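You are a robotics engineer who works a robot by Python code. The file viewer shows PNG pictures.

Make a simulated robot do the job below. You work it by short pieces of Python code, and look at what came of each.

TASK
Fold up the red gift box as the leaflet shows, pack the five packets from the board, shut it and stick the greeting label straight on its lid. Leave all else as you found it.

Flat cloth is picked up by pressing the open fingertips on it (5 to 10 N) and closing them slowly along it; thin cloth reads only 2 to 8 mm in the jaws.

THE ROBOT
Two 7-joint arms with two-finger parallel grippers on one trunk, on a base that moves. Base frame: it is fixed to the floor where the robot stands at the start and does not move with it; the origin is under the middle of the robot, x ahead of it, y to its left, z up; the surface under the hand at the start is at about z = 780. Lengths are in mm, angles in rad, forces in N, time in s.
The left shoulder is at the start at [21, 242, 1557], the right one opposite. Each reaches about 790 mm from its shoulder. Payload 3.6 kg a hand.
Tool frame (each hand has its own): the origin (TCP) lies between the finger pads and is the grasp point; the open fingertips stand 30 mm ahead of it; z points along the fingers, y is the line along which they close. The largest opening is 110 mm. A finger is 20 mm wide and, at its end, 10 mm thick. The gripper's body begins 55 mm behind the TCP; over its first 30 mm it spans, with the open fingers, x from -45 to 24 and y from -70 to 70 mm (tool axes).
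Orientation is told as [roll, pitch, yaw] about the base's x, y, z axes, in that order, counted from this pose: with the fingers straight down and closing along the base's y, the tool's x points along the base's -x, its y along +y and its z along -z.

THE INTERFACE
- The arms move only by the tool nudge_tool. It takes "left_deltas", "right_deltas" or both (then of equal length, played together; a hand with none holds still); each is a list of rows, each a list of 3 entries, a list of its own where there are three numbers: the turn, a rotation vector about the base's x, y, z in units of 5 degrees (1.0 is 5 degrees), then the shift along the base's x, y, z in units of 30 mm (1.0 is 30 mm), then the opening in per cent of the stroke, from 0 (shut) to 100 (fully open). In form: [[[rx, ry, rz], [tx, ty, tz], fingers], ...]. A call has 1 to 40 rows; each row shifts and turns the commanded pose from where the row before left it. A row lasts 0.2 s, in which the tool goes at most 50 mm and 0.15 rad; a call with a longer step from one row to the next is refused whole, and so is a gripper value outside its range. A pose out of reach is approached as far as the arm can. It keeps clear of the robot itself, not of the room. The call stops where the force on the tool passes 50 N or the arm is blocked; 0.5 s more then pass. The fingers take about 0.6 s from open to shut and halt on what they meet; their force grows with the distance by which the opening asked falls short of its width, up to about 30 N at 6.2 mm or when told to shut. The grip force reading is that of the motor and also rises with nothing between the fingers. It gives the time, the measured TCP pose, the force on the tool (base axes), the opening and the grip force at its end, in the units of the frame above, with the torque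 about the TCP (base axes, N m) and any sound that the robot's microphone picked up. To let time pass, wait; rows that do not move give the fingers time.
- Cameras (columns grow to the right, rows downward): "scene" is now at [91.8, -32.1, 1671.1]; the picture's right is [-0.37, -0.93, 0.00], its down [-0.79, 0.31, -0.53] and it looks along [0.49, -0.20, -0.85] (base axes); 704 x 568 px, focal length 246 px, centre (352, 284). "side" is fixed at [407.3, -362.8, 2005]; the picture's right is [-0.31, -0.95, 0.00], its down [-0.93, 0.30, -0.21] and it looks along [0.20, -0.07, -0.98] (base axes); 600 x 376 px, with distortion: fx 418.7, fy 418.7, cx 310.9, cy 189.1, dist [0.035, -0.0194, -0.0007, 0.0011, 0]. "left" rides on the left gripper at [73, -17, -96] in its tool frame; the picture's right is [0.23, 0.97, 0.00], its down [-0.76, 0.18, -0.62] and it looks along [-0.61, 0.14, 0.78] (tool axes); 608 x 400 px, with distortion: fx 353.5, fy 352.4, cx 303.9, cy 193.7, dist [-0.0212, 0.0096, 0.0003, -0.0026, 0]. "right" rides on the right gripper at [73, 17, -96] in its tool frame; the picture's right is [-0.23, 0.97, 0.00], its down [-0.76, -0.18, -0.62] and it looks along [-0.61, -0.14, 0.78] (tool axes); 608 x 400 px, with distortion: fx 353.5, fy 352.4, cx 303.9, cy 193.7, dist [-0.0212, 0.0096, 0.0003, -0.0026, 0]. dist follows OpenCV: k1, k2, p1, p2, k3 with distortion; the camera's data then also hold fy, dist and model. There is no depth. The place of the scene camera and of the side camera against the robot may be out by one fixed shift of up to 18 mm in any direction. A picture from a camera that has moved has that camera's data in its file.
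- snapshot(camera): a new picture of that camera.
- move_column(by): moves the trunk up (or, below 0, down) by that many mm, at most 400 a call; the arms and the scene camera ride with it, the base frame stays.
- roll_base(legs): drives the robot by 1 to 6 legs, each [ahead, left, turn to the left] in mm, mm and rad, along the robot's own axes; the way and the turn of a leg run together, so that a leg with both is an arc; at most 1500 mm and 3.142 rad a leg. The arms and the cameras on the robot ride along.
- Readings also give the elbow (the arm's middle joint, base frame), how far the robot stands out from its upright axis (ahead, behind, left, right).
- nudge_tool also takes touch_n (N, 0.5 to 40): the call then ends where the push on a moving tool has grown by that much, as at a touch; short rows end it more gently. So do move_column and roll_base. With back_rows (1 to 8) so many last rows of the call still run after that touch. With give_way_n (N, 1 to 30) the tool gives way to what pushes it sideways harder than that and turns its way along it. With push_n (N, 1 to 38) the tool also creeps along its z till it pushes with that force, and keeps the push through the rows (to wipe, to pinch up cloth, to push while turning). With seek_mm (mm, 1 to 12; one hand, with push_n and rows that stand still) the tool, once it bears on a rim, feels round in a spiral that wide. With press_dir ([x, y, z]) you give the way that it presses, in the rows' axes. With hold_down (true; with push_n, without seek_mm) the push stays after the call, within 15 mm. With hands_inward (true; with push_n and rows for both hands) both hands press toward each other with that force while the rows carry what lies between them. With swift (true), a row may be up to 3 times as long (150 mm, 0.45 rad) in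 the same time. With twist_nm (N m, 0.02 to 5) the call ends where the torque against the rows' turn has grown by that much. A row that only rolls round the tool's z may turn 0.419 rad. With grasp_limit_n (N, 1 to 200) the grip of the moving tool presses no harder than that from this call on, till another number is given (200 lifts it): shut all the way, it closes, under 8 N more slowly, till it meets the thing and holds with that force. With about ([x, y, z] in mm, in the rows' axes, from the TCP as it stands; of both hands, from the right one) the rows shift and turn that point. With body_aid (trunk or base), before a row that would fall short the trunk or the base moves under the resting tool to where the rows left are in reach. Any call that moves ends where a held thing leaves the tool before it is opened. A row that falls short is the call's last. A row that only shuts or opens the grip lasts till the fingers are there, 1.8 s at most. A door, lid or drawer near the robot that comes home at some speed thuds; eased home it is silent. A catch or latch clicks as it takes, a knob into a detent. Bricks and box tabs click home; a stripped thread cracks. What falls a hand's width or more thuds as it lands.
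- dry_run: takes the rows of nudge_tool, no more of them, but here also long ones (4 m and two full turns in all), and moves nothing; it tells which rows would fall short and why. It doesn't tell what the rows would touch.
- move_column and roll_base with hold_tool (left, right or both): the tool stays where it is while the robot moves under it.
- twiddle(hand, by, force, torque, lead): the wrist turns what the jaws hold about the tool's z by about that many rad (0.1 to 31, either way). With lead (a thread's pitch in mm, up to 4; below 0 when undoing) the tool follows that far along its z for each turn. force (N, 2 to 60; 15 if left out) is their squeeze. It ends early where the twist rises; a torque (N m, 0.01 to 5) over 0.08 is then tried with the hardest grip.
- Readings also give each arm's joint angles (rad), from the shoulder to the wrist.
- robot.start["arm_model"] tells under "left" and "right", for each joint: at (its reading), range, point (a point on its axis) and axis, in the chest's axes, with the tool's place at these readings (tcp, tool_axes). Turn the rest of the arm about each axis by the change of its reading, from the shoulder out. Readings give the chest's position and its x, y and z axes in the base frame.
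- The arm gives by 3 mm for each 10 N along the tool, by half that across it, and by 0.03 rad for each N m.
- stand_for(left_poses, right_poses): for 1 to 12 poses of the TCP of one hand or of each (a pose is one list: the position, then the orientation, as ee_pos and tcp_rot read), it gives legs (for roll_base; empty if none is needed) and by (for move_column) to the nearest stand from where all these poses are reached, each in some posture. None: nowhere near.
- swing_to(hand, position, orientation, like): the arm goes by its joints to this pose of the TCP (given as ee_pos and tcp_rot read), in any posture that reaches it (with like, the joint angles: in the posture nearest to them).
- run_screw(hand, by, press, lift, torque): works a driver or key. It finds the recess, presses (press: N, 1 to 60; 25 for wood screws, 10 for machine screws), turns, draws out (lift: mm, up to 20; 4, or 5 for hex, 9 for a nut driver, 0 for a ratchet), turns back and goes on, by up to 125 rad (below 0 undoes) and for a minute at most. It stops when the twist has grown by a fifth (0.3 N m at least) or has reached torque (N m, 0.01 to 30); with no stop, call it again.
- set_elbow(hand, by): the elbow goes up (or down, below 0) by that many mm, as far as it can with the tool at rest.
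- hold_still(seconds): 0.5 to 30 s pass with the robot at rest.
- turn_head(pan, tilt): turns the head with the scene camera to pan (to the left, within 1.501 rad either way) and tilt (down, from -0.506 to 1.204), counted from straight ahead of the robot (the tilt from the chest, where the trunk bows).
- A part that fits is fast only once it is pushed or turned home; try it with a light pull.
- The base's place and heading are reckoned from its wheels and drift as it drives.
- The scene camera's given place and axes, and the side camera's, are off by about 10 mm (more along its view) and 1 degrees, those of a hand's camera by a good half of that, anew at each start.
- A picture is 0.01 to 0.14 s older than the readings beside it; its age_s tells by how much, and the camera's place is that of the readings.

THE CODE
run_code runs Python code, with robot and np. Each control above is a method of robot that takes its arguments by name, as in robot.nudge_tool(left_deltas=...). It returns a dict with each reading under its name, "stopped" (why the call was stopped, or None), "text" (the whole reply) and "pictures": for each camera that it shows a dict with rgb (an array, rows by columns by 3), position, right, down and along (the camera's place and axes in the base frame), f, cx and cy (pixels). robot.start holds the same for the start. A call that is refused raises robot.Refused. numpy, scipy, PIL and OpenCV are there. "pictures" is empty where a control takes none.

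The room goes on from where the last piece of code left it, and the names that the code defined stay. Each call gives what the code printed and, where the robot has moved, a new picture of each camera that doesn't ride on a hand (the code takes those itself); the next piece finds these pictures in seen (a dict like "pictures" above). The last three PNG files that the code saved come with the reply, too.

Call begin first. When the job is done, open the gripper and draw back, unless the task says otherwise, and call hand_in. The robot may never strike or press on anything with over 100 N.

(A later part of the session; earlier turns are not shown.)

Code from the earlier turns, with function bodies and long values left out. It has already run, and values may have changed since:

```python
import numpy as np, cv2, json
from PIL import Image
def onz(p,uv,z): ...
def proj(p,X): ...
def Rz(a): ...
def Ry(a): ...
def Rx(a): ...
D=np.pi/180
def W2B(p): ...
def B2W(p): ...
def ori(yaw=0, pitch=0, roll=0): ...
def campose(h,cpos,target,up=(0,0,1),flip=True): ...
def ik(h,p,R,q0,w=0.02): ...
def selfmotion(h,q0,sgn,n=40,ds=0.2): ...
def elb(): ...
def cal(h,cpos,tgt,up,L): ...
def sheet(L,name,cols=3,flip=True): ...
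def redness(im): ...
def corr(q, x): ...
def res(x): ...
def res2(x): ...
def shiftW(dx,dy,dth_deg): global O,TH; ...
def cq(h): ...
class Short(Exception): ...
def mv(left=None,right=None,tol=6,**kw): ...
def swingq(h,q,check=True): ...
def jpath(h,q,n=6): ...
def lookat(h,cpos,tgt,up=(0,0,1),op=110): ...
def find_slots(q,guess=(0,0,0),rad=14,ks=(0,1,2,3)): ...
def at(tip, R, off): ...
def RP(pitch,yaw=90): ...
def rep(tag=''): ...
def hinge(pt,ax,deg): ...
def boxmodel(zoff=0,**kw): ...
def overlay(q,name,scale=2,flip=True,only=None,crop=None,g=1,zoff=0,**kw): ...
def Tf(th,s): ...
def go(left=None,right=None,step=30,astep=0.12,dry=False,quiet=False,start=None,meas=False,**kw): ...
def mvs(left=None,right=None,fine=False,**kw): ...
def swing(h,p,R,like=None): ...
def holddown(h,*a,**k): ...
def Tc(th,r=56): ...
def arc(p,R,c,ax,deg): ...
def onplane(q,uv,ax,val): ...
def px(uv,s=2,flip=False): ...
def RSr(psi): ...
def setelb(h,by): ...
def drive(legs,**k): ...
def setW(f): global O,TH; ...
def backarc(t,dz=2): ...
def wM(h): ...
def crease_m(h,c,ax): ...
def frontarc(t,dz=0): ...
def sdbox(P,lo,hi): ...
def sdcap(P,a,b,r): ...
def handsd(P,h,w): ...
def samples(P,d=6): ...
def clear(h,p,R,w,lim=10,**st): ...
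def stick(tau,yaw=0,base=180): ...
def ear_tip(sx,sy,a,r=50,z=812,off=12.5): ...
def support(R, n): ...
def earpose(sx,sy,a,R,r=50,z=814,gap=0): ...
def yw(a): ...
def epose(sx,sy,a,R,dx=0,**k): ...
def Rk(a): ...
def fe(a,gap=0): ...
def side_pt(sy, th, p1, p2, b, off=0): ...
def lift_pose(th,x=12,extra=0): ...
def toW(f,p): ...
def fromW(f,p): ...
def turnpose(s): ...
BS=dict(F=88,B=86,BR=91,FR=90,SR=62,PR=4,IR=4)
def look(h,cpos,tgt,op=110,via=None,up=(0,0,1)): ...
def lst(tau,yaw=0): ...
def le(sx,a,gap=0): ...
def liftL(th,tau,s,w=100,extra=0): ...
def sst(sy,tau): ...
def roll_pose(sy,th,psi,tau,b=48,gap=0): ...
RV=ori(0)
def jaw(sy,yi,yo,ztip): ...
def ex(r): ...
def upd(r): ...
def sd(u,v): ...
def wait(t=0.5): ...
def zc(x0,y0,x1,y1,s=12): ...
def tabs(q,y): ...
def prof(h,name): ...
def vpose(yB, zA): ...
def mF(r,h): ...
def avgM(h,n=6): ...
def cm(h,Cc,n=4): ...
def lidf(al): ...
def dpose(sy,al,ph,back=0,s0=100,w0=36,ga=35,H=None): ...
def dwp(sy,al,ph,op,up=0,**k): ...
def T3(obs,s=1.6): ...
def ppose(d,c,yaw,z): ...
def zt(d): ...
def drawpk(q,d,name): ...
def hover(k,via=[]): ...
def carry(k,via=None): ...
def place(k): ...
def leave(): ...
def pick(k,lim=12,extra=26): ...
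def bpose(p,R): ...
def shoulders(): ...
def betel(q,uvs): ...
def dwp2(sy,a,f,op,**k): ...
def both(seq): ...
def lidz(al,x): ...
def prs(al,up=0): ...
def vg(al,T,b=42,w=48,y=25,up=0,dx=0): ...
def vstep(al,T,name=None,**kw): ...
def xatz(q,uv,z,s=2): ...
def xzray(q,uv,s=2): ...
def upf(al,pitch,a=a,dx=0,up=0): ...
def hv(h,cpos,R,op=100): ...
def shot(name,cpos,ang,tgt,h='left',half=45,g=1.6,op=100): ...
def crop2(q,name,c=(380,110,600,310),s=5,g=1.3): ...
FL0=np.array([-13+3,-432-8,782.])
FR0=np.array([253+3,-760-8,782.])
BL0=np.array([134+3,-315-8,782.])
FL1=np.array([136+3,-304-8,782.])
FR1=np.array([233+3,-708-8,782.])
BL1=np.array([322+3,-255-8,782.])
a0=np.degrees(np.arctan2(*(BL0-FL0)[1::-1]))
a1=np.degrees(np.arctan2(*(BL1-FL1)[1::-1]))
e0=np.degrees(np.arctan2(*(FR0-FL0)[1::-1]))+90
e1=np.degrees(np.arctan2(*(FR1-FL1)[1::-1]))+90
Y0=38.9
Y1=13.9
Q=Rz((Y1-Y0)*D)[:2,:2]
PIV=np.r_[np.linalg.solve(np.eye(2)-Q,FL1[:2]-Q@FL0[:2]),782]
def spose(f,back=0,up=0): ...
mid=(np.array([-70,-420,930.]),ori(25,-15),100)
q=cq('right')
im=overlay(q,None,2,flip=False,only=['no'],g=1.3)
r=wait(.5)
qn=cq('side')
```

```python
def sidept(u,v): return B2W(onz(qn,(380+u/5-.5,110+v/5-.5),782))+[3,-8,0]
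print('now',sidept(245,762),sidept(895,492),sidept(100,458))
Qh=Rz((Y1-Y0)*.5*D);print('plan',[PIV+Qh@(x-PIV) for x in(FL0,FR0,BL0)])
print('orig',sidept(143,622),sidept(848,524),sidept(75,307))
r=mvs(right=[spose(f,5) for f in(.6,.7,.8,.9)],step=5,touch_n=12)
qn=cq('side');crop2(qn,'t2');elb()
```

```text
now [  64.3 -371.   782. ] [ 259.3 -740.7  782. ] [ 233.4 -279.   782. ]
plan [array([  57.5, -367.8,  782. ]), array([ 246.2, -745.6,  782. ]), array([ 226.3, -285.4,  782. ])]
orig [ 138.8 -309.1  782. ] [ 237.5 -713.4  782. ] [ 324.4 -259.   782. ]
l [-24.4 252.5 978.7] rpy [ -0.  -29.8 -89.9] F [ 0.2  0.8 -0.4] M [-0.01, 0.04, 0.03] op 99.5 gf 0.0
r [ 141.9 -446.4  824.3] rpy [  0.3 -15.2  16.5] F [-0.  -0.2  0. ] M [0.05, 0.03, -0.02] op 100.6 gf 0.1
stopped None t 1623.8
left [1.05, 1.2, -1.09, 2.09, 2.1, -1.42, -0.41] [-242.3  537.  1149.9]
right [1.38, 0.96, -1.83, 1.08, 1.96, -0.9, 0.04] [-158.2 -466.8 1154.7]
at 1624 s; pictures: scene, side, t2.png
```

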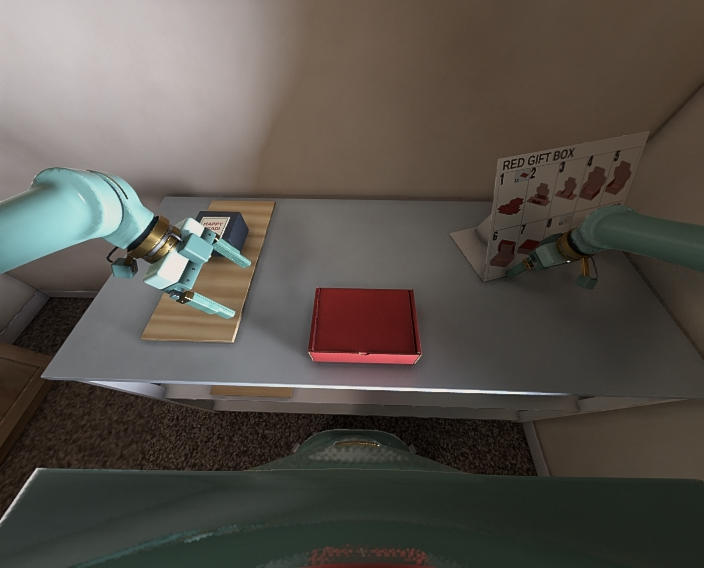

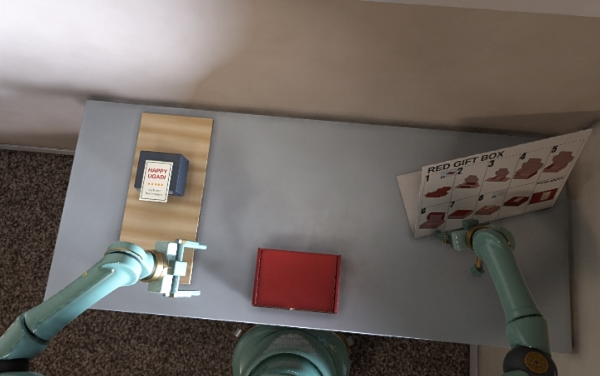

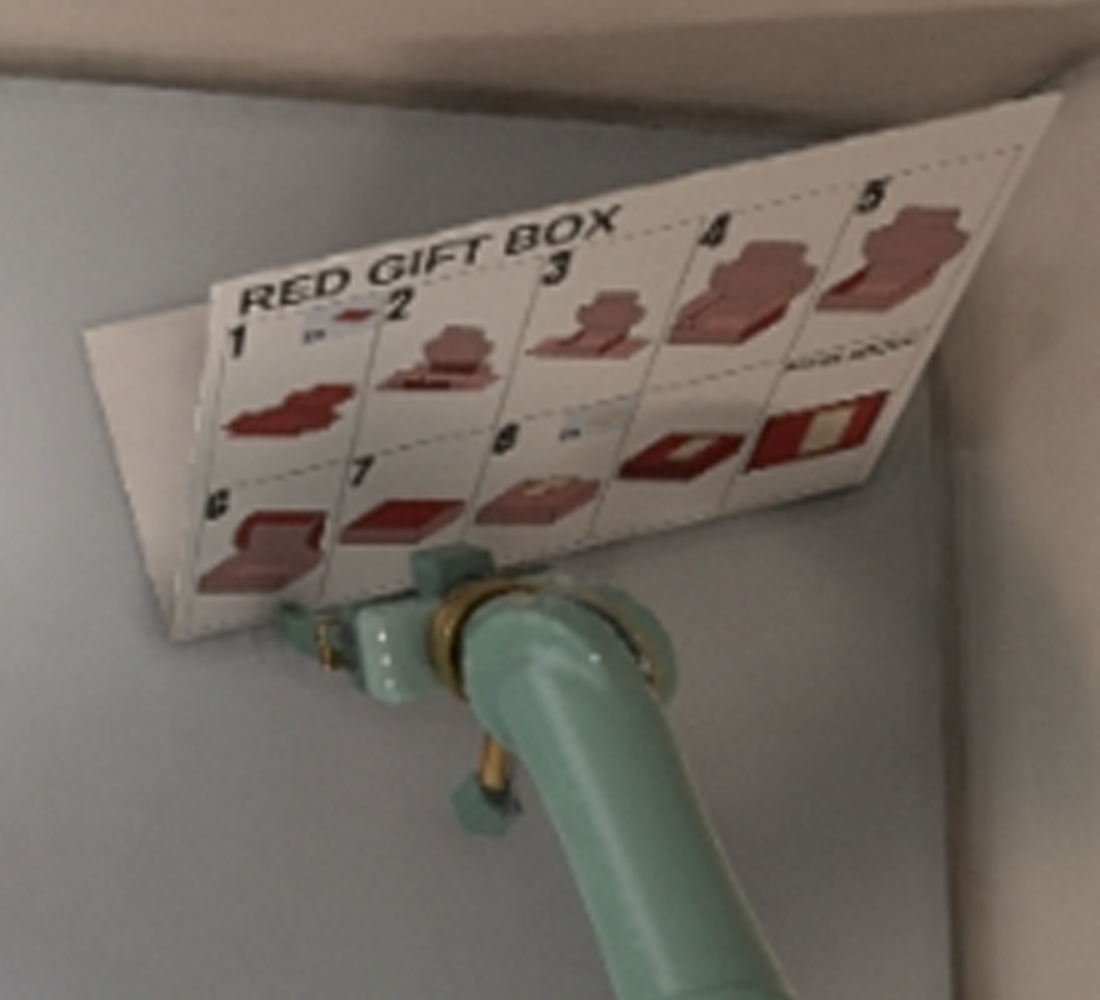

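```python
A_,B_,C_=sidept(172,643),sidept(865,483),sidept(82,332);print('now',A_,B_,C_)
print('orig',sidept(143,622),sidept(848,524),sidept(75,307))
yw=np.degrees(np.arctan2(*(B_-A_)[1::-1]))+90;print(yw)
def tpose(back,up=0):
    b=Rz(15*D)@[1,0,0]; e=Rz(yw*D)@[0,-1,0]
    R=ori(15,-15); c=A_+22*e+b*(14*np.tan(29*D)-back)+[0,0,14+up]
    return (at(c,R,[-10,0,30]),R,0)
mvs(right=[spose(.9,25),tpose(25)],step=15,quiet=True)
mvs(right=[tpose(5),tpose(5-13)],step=3,touch_n=10,quiet=True)
mvs(right=[tpose(30),tpose(60,60)],step=15,quiet=True)
qn=cq('side');crop2(qn,'t2');elb()
```

```text
now [ 128.3 -326.4  782. ] [ 262.9 -723.6  782. ] [ 309.3 -264.1  782. ]
orig [ 138.8 -309.1  782. ] [ 237.5 -713.4  782. ] [ 324.4 -259.   782. ]
18.72650063642628
left [1.04, 1.2, -1.09, 2.09, 2.09, -1.42, -0.42] [-245.3  539.5 1153.8]
right [1.55, 1.19, -1.9, 1.75, 1.59, -1.04, 0.7] [-203.7 -503.1 1191.4]
at 1632 s; pictures: scene, side, t2.png
```

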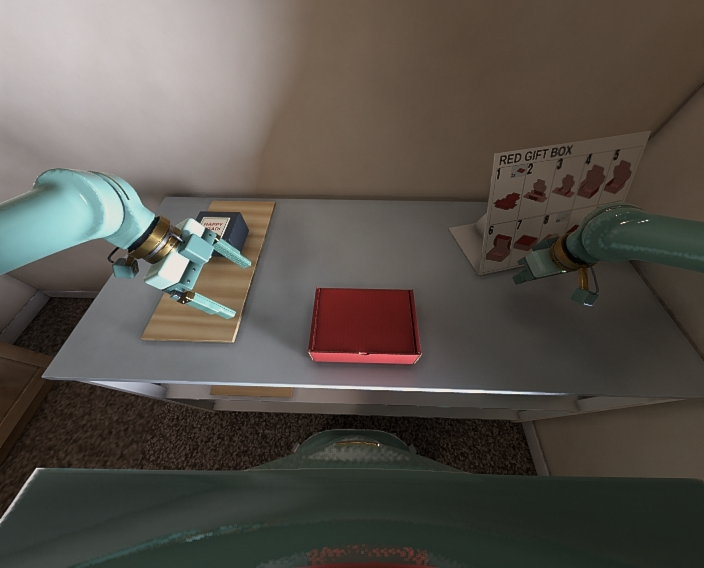

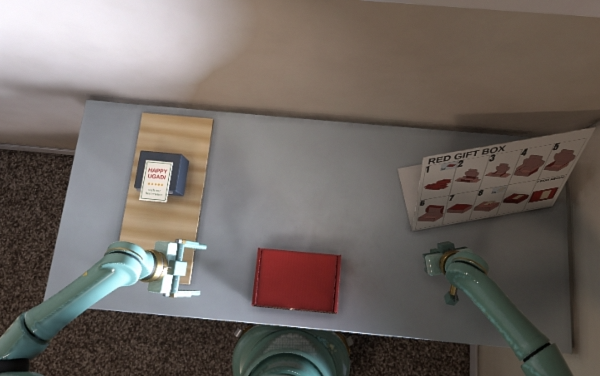

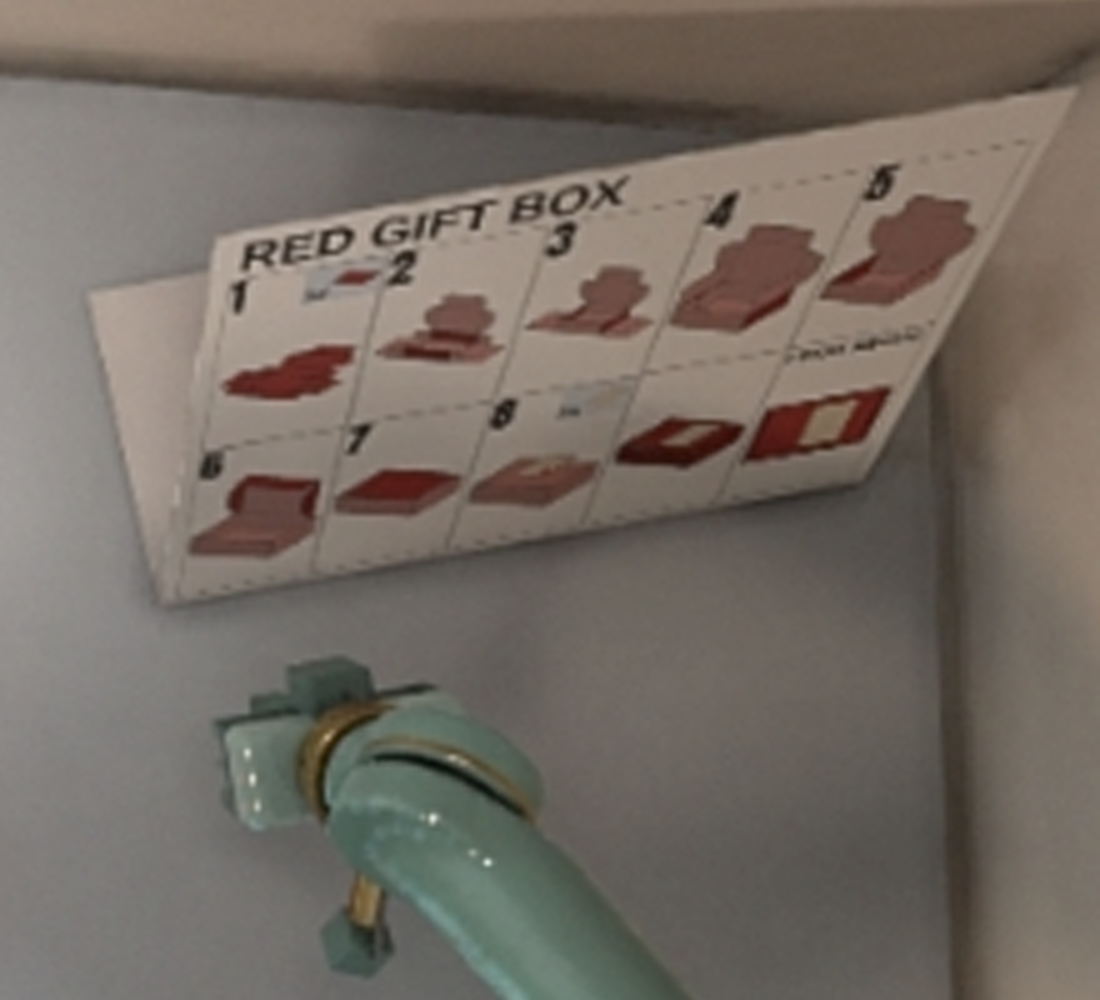

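```python
A_,B_,C_=sidept(162,606),sidept(860,482),sidept(88,292);print('now',A_,B_,C_)
p,R=campose('right',np.array([60,-560,950.]),(281,-673,855));print(p,R[:,2],p-190*R[:,2])
go(right=[(p,R,110)],dry=True)
```

```text
now [ 149.2 -319.6  782. ] [ 263.2 -720.8  782. ] [ 334.5 -266.2  782. ]
[ 160.7 -612.7  905.6] [ 0.5 -0.2 -0.9] [  74.8 -568.8 1069.3]
9 every row is in reach
at 1632 s; pictures: scene, side
```

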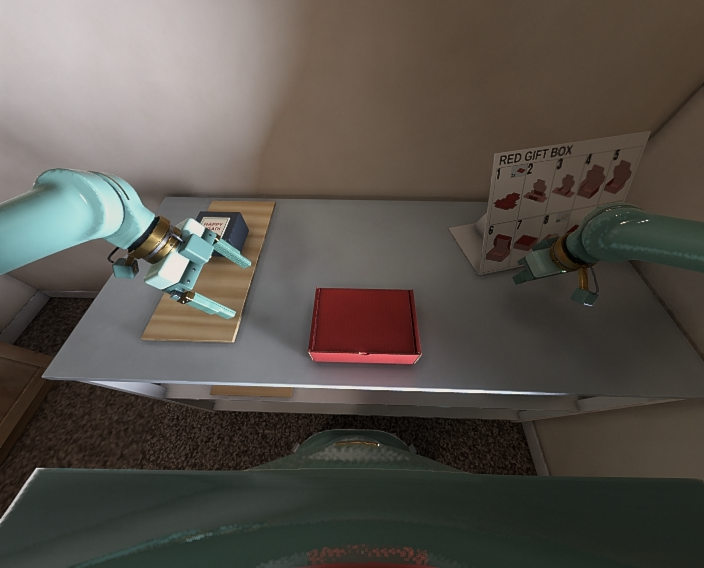

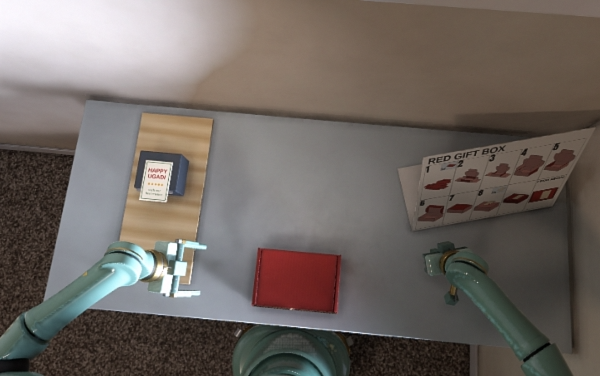

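```python
mvs(right=[(p,R,110)],step=20,quiet=True);elb()
qP=cq('right');overlay(qP,'t1',2,only=['no'],g=1.5);
```

```text
left [1.04, 1.2, -1.09, 2.09, 2.09, -1.42, -0.42] [-245.3  539.5 1153.8]
right [1.47, 1.08, -1.82, 0.91, 1.74, -0.76, 0.4] [-181.4 -488.  1181.4]
at 1637 s; pictures: scene, side, t1.png
```

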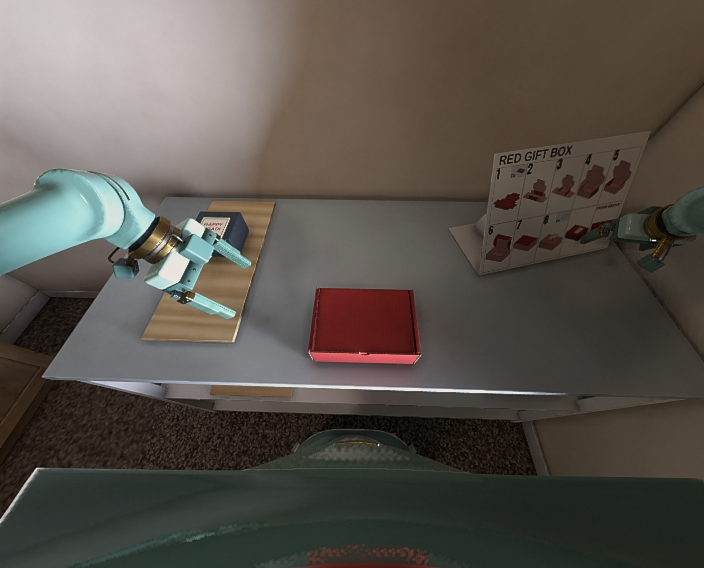

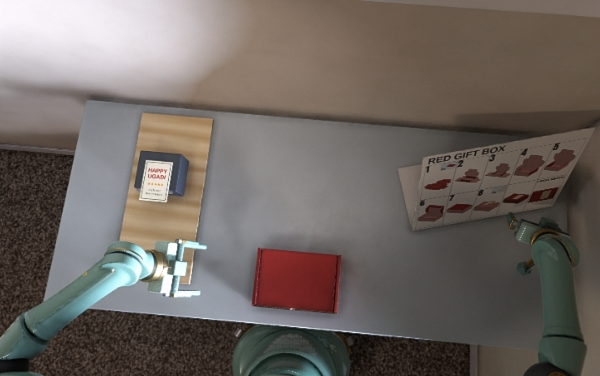

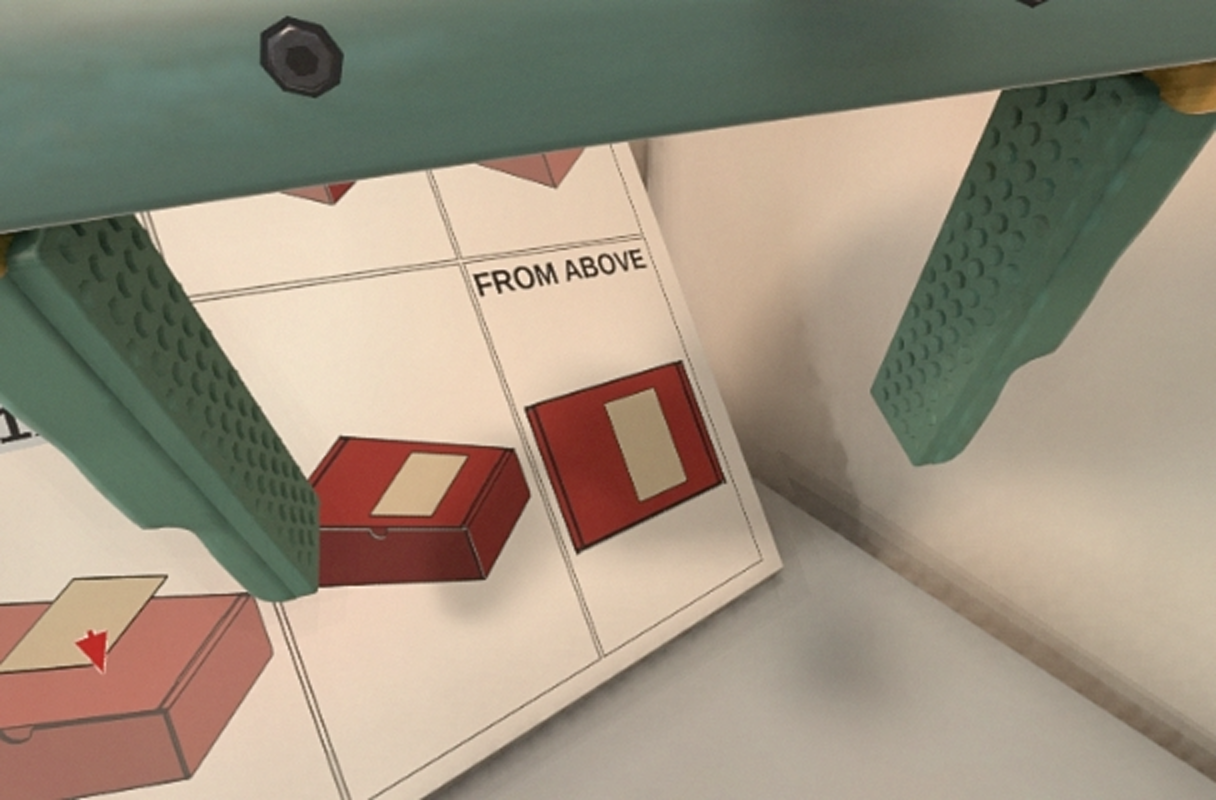

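```python
imP=overlay(qP,None,2,only=['no'],g=1.5)
src=np.float32([(525,407),(682,360),(726,483),(577,554)]);S=4
dst=np.float32([(-114,-78.5),(114,-78.5),(114,78.5),(-114,78.5)])*S+[520,380]
H=cv2.getPerspectiveTransform(src,dst.astype(np.float32))
w=cv2.warpPerspective(np.ascontiguousarray(imP),H,(1040,760),flags=cv2.INTER_CUBIC);Image.fromarray(w).save('t1.png')
m=(w[...,1]>120)&(w[...,0]>130);m[:100]=0;m[-100:]=0;m[:,:110]=0;m[:,-110:]=0
ys,xs=np.nonzero(m);print((xs.mean()-520)/S,(ys.mean()-380)/S,(np.percentile(xs,[.3,99.7])-520)/S,(np.percentile(ys,[.3,99.7])-380)/S)
mvs(right=[(np.array([60,-480,950.]),ori(0,-10),100),(np.array([-10,-300,990.]),RV,100)],quiet=True);elb()
drive([[-76,0,0]])
```

```text
19.03748602871636 -1.06049077309072 [-16.8  54.8] [-56.2  54.5]
left [1.03, 1.19, -1.1, 2.08, 2.08, -1.4, -0.43] [-246.9  536.3 1157.2]
right [1.79, 1.19, -1.86, 2.09, 2.02, -1.67, 1.42] [-207.1 -507.7 1236.2]
stopped None base [-487.    10.7    0. ] 1.1024593839400048 [457.0, 303.0, 594.0, 591.0]
at 1642 s; pictures: scene, side, t1.png
```

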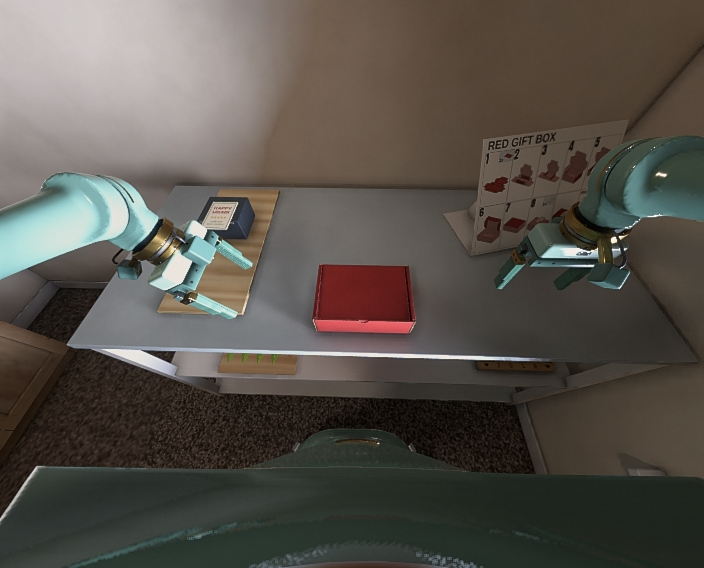

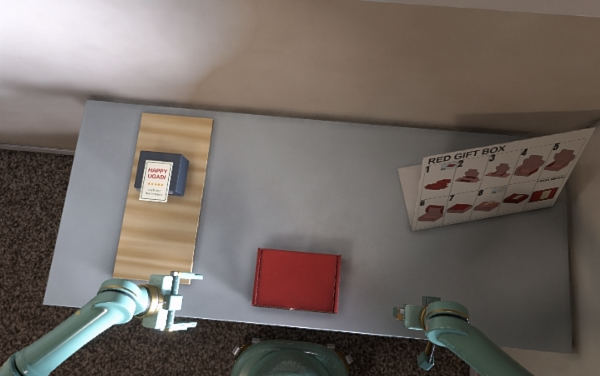

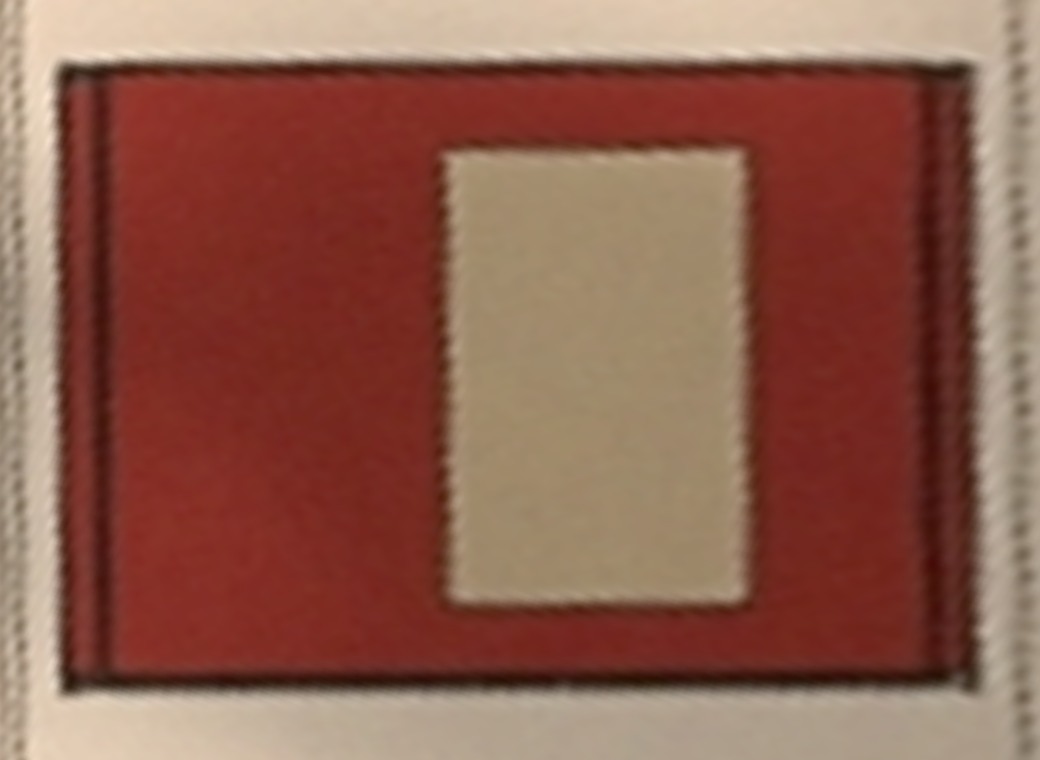

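```python
BS.update(Lid=90,T=90,B=90,x=-30)
p,R=campose('left',np.array([-20,400,940.]),(170,415,880));print(p,R[:,2],p-190*R[:,2])
go(left=[(p+[0,-40,60],R,110),(p,R,110)],dry=True)
mvs(left=[(p+[-30,-40,60],R,110),(p,R,110)],quiet=True);elb()
qF=cq('left');overlay(qF,'t1',2,only=['no'],g=1.1);
```

```text
[ 95.4 408.4 900.9] [ 0.6  0.  -0.8] [ -10.6  399.8 1058.3]
16 every row is in reach
left [0.99, 1.0, -1.09, 1.55, 1.14, -1.12, 0.76] [-273.3  503.8 1103.4]
right [1.83, 1.2, -1.86, 2.11, 2.05, -1.69, 1.43] [-274.4 -506.6 1230.7]
at 1646 s; pictures: scene, side, t1.png
```

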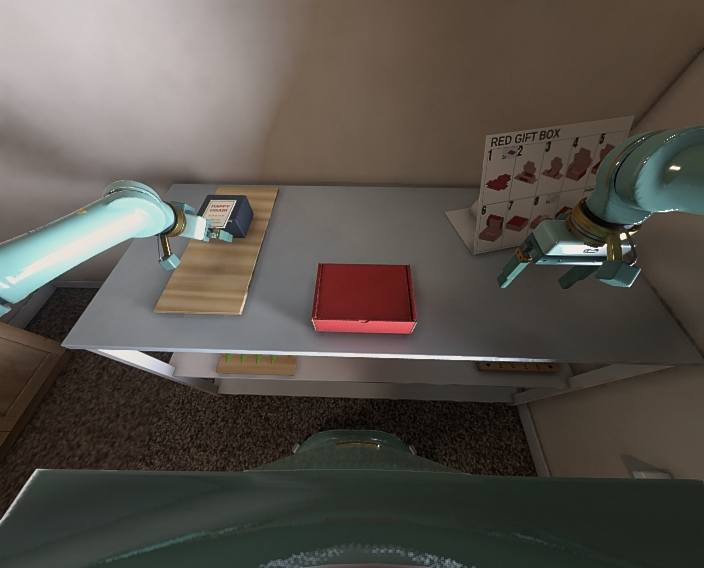

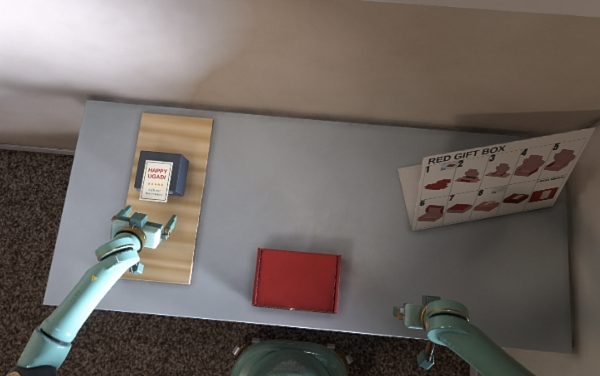

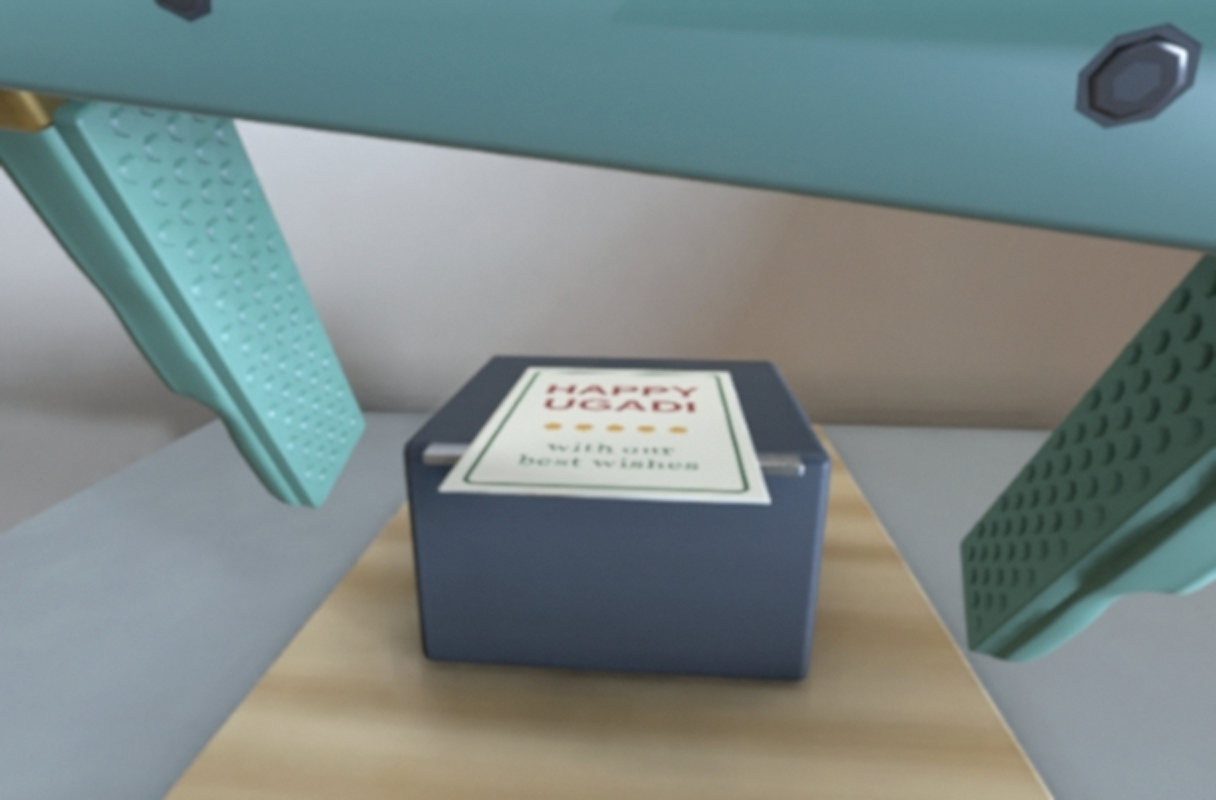

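```python
p,R=campose('left',np.array([90,415,1030.]),(185,415,866),up=(1,0,0));print(p,R[:,2],p-190*R[:,2])
r=go(left=[(p,R,110)],dry=True)
mvs(left=[(p,R,110)],quiet=True);elb()
qG=cq('left');overlay(qG,'t1',2,only=['no'],g=1.0);
```

```text
[149.  414.3 923. ] [-0.1  0.  -1. ] [ 176.7  414.1 1111. ]
7 left hand would fall short: row 7 (row 7: the arm is stretched; short by 9.0 mm and 0.105 rad; the last pose is in reach with the trunk moved by -200.0 mm; with body_aid the robot looks for a place from which the rows are in reach)
['left hand out of reach, approached as far as the arm can: row 7 (row 7: the arm is stretched; short by 9.0 mm and 0.105 rad)']
l [138.3 413.8 920. ] rpy [  0.1   1.5 -12.5] F [ 0.7  0.4 -0.7] M [-0.05, 0.0, 0.0] op 109.3 gf 0.0
r [ -78.6 -297.8  992.3] rpy [-0.1  0.2  0.1] F [ 0.2 -0.2  0.1] M [0.0, 0.01, 0.03] op 100.1 gf 0.0
stopped None t 1647.7
left [1.44, 0.35, -1.11, 0.24, 1.69, -1.75, 0.17] [-132.2  340.8 1163.1]
right [1.82, 1.2, -1.86, 2.1, 2.04, -1.68, 1.43] [-274.3 -507.4 1235.6]
Traceback (most recent call last):
  File "code231", line 3, in <module>
    mvs(left=[(p,R,110)],quiet=True);elb()
    ~~~^^^^^^^^^^^^^^^^^^^^^^^^^^^^^
  File "code41", line 27, in mvs
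    r=mv(left=left,right=right,quiet=True,**kw)
  File "code28", line 8, in mv
    if bad: show();elb();raise Short(str(bad))
                         ^^^^^^^^^^^^^^^^^^^^^
Short: ['left hand out of reach, approached as far as the arm can: row 7 (row 7: the arm is stretched; short by 9.0 mm and 0.105 rad)']
at 1648 s; pictures: scene, side
```

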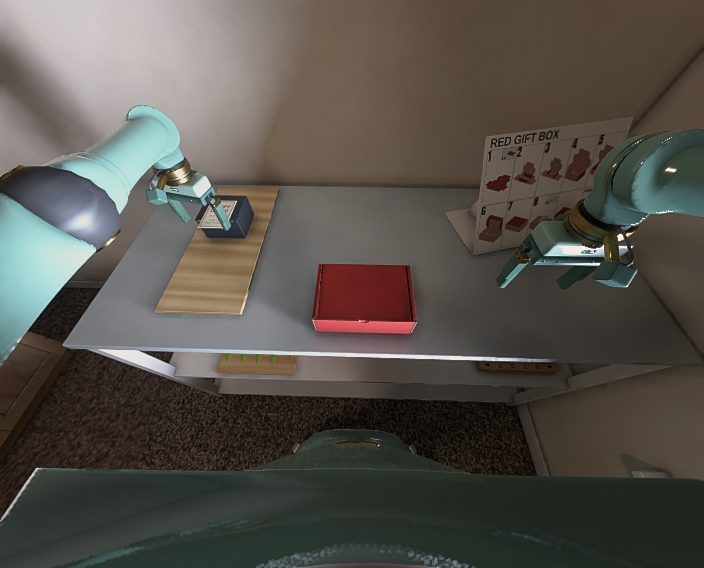

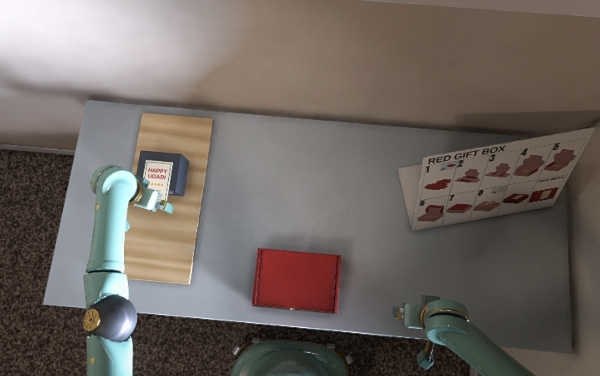

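```python
mvs(left=[(np.array([122,414,925.]),ori(-12.5,-2),110)],quiet=True,meas=True);elb()
qG=cq('left');overlay(qG,'t1',2,only=['no'],g=1.0);
```

```text
left [1.28, 0.59, -0.97, 0.78, 1.68, -1.86, 0.45] [-173.7  414.  1128.8]
right [1.82, 1.2, -1.86, 2.1, 2.04, -1.68, 1.43] [-274.3 -507.4 1235.6]
at 1649 s; pictures: scene, side, t1.png
```

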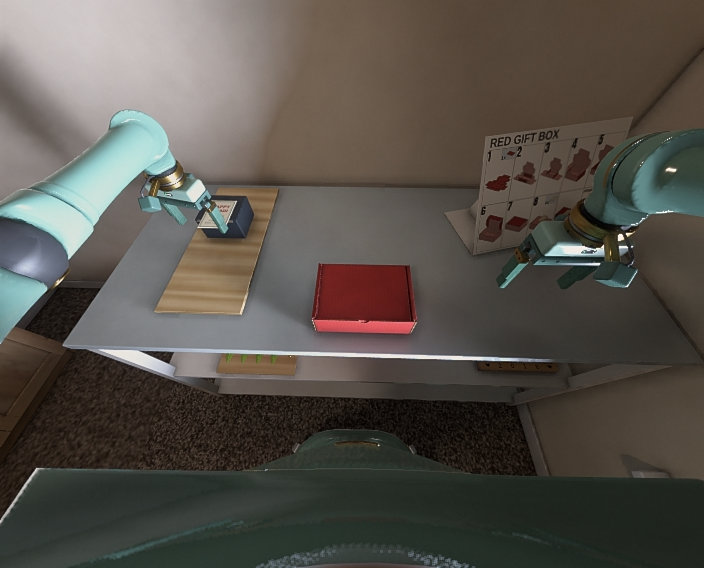

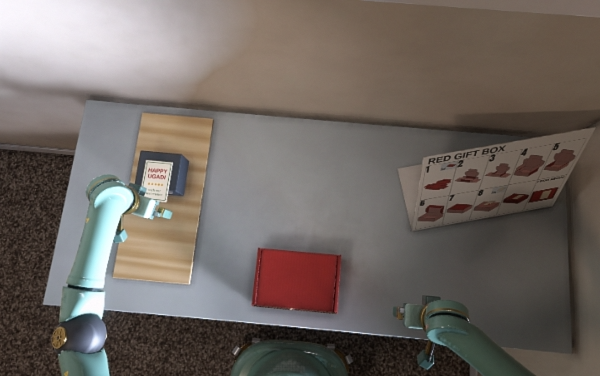

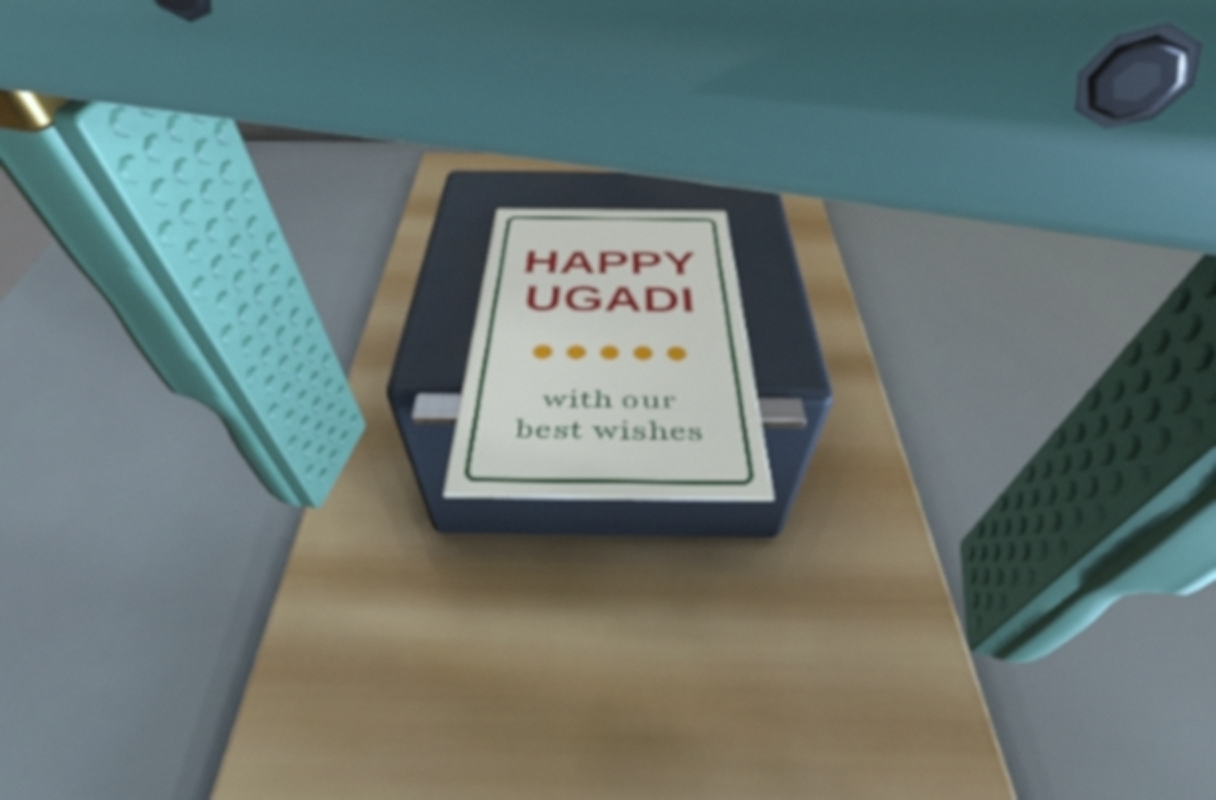

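```python
VP=[qF,qG]
LC={}
for n,a,b in(('FL',(440,491),(444,496)),('FR',(771,503),(774,500)),('BL',(527,367),(496,209)),('BR',(728,371),(725,211)),('barL',(424,460),(413,419)),('barR',(803,471),(807,423)),('blkL',(426,658),(436,531)),('blkR',(808,679),(778,537))):
    X,e=T3([(0,a),(1,b)],2);LC[n]=X;print(n,X.round(1),round(e,2))
def hor(tilt,sgn=1,yaw=0): return Rz(yaw*D)@Ry((-90+tilt)*D)@ori(-90*sgn)
for sgn in(1,-1):
    Rh=hor(2,sgn)
    go(left=[(np.array([60,414,960.]),Ry(-45*D)@ori(-45*sgn),60),(np.array([60,414,920.]),Rh,30),(np.array([70,414,867.]),Rh,30),(np.array([136,414,867.]),Rh,30),(np.array([100,414,920.]),Rh,30),(np.array([-100,-19,920.]),Rh,30),(np.array([-100,-19,864.]),hor(8,sgn),30)],dry=True,step=45,astep=.14)
```

```text
FL [146.5 456.  867.4] 0.09
FR [146.5 381.4 867.3] 0.19
BL [256.6 456.4 869.3] 0.41
BR [256.5 381.9 869.3] 0.31
barL [171.1 468.1 864.9] 0.13
barR [170.7 369.7 865.4] 0.54
blkL [179.2 475.9 796.3] 0.11
blkR [177.9 362.  797.2] 0.22
34 every row is in reach
36 left hand would fall short: row 33, 34, 35, 36 (row 33: the arm would meet the robot's body; short by 45.0 mm and 0.0 rad; another posture of the arm reaches the last pose; with body_aid the robot looks for a place from which the rows are in reach)
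at 1649 s; pictures: scene, side
```

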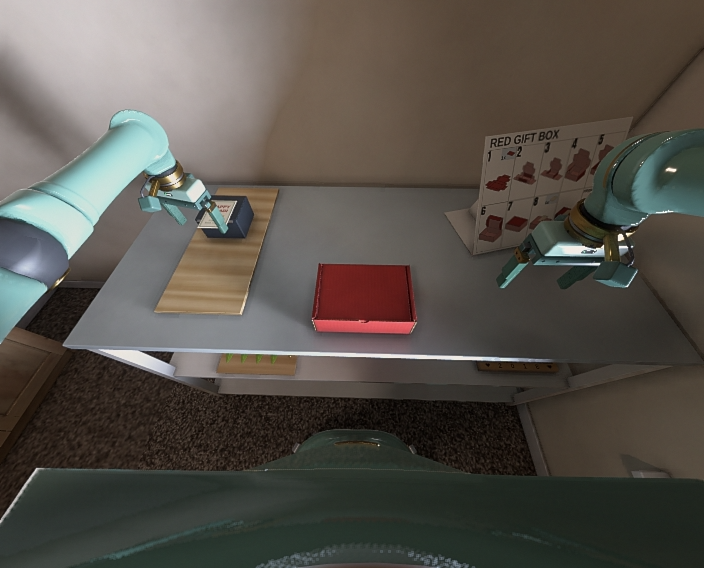

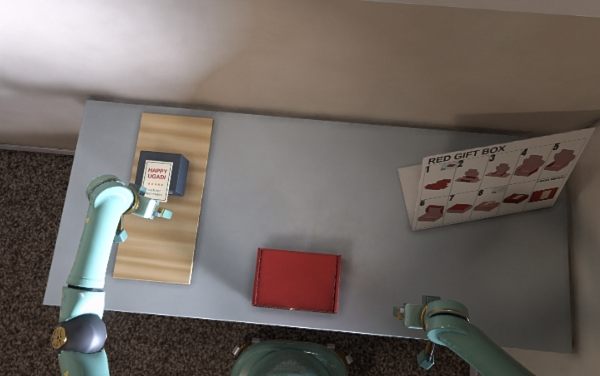

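```python
Rh=hor(5,1)
mvs(left=[(np.array([60,416,960.]),Ry(-45*D)@ori(-45),60),(np.array([60,417,925.]),Rh,30)],quiet=True);elb()
mvs(left=[(np.array([95,417,880.]),Rh,30)],step=10,touch_n=5);elb()
q=cq('left');overlay(q,'t1',2,only=['no'],g=1.0);
```

```text
left [0.25, 1.0, -0.61, 1.7, -0.92, -0.56, 0.64] [-386.9  511.5 1044.5]
right [1.83, 1.2, -1.86, 2.1, 2.05, -1.68, 1.43] [-274.4 -507.6 1234.3]
l [ 95.6 416.1 880.4] rpy [ 84.9  -0.1 -89.8] F [ 1.4  0.7 -0.2] M [0.0, -0.02, 0.02] op 29.8 gf 0.0
r [ -80.6 -300.2  993.2] rpy [0.1 0.2 0.1] F [-0.6 -0.1  0.9] M [0.01, 0.0, -0.03] op 100.1 gf 0.1
stopped None t 1657.0
left [0.35, 0.83, -0.64, 1.43, -1.24, -0.44, 0.82] [-356.5  470.7 1010.1]
right [1.83, 1.2, -1.86, 2.1, 2.05, -1.68, 1.43] [-274.4 -507.6 1234.3]
at 1657 s; pictures: scene, side, t1.png
```

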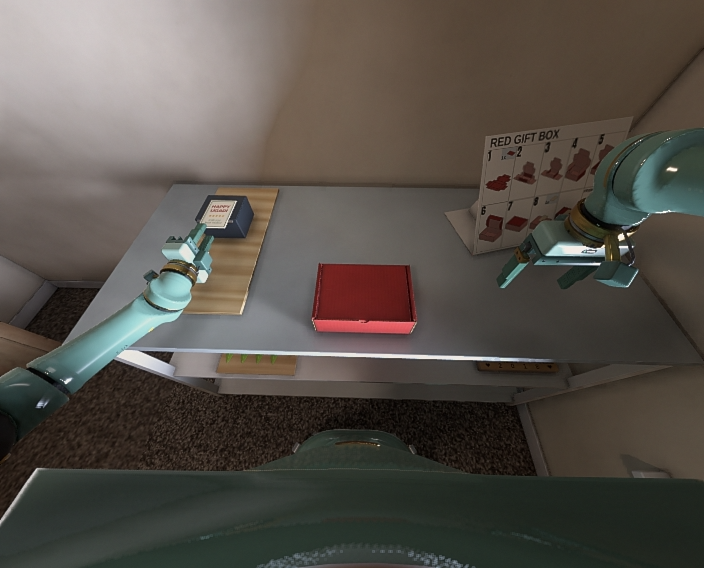

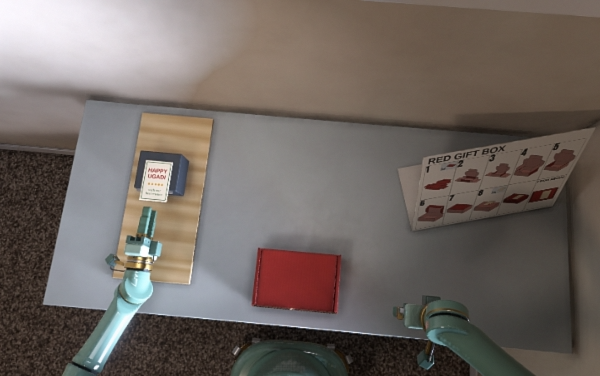

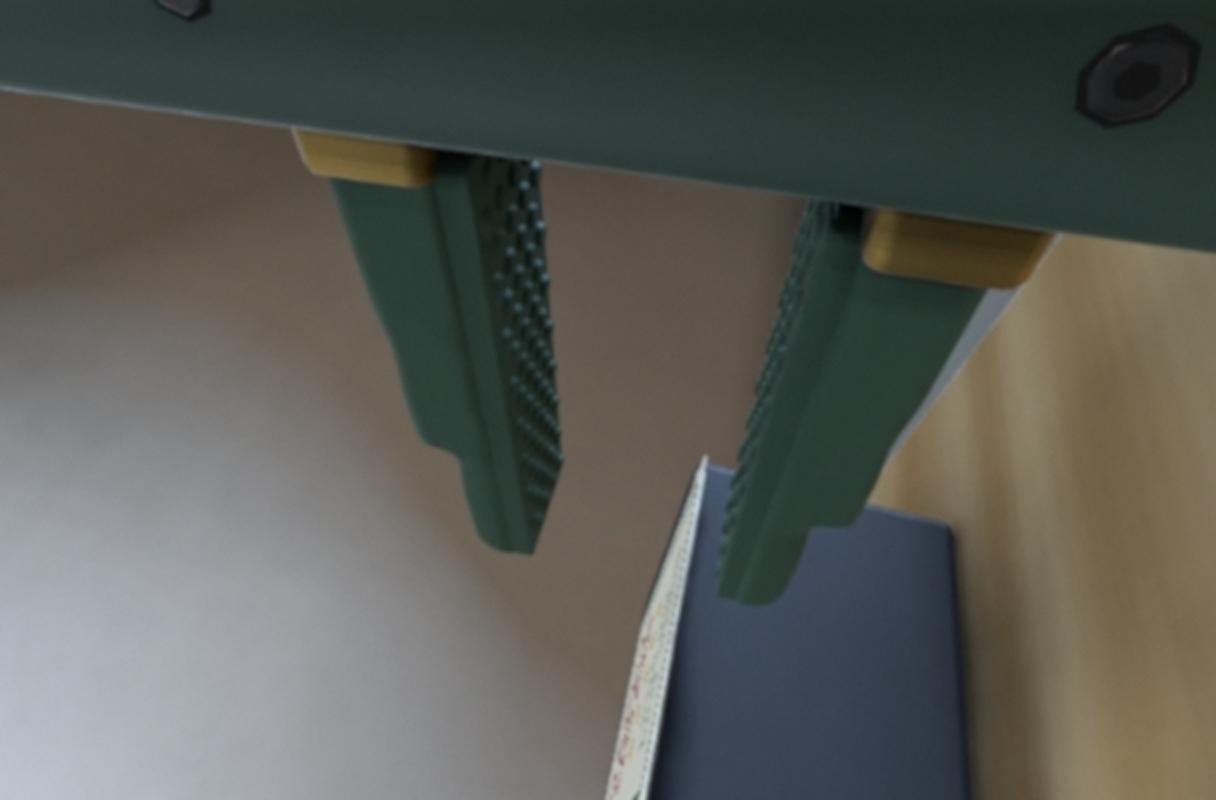

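```python
VP=[qF,qG,q]
X,e=T3([(0,(771,503)),(1,(774,500)),(2,(706,456))],2);print(X,e)
c,d=xzray(q,(706,456));print(c,c+d*(148-c[0])/d[0])
c,d=xzray(q,(655,760));print(c+d*(148-c[0])/d[0])
mvs(left=[(np.array([112,417,869.]),Rh,30)],step=3,touch_n=4);elb()
q=cq('left');overlay(q,'t1',2,only=['no'],g=1.0);
```

```text
[147.2 381.2 866.5] 0.4489951996793703
[ 14.5 475.5 879. ] [148.  380.6 866.1]
[148.  446.6 865.4]
l [111.1 416.1 869.1] rpy [ 84.9  -0.1 -89.8] F [ 0.3  0.6 -0.3] M [-0.01, -0.02, 0.01] op 29.8 gf 0.2
r [ -80.6 -300.2  993.1] rpy [0.1 0.2 0.1] F [ 0.3  0.7 -0.2] M [-0.02, -0.02, -0.04] op 100.1 gf 0.0
stopped None t 1659.2
left [0.42, 0.78, -0.67, 1.32, -1.38, -0.42, 0.94] [-339.3  461.  1004. ]
right [1.83, 1.2, -1.86, 2.1, 2.05, -1.68, 1.43] [-274.4 -507.6 1234.3]
at 1659 s; pictures: scene, side, t1.png
```

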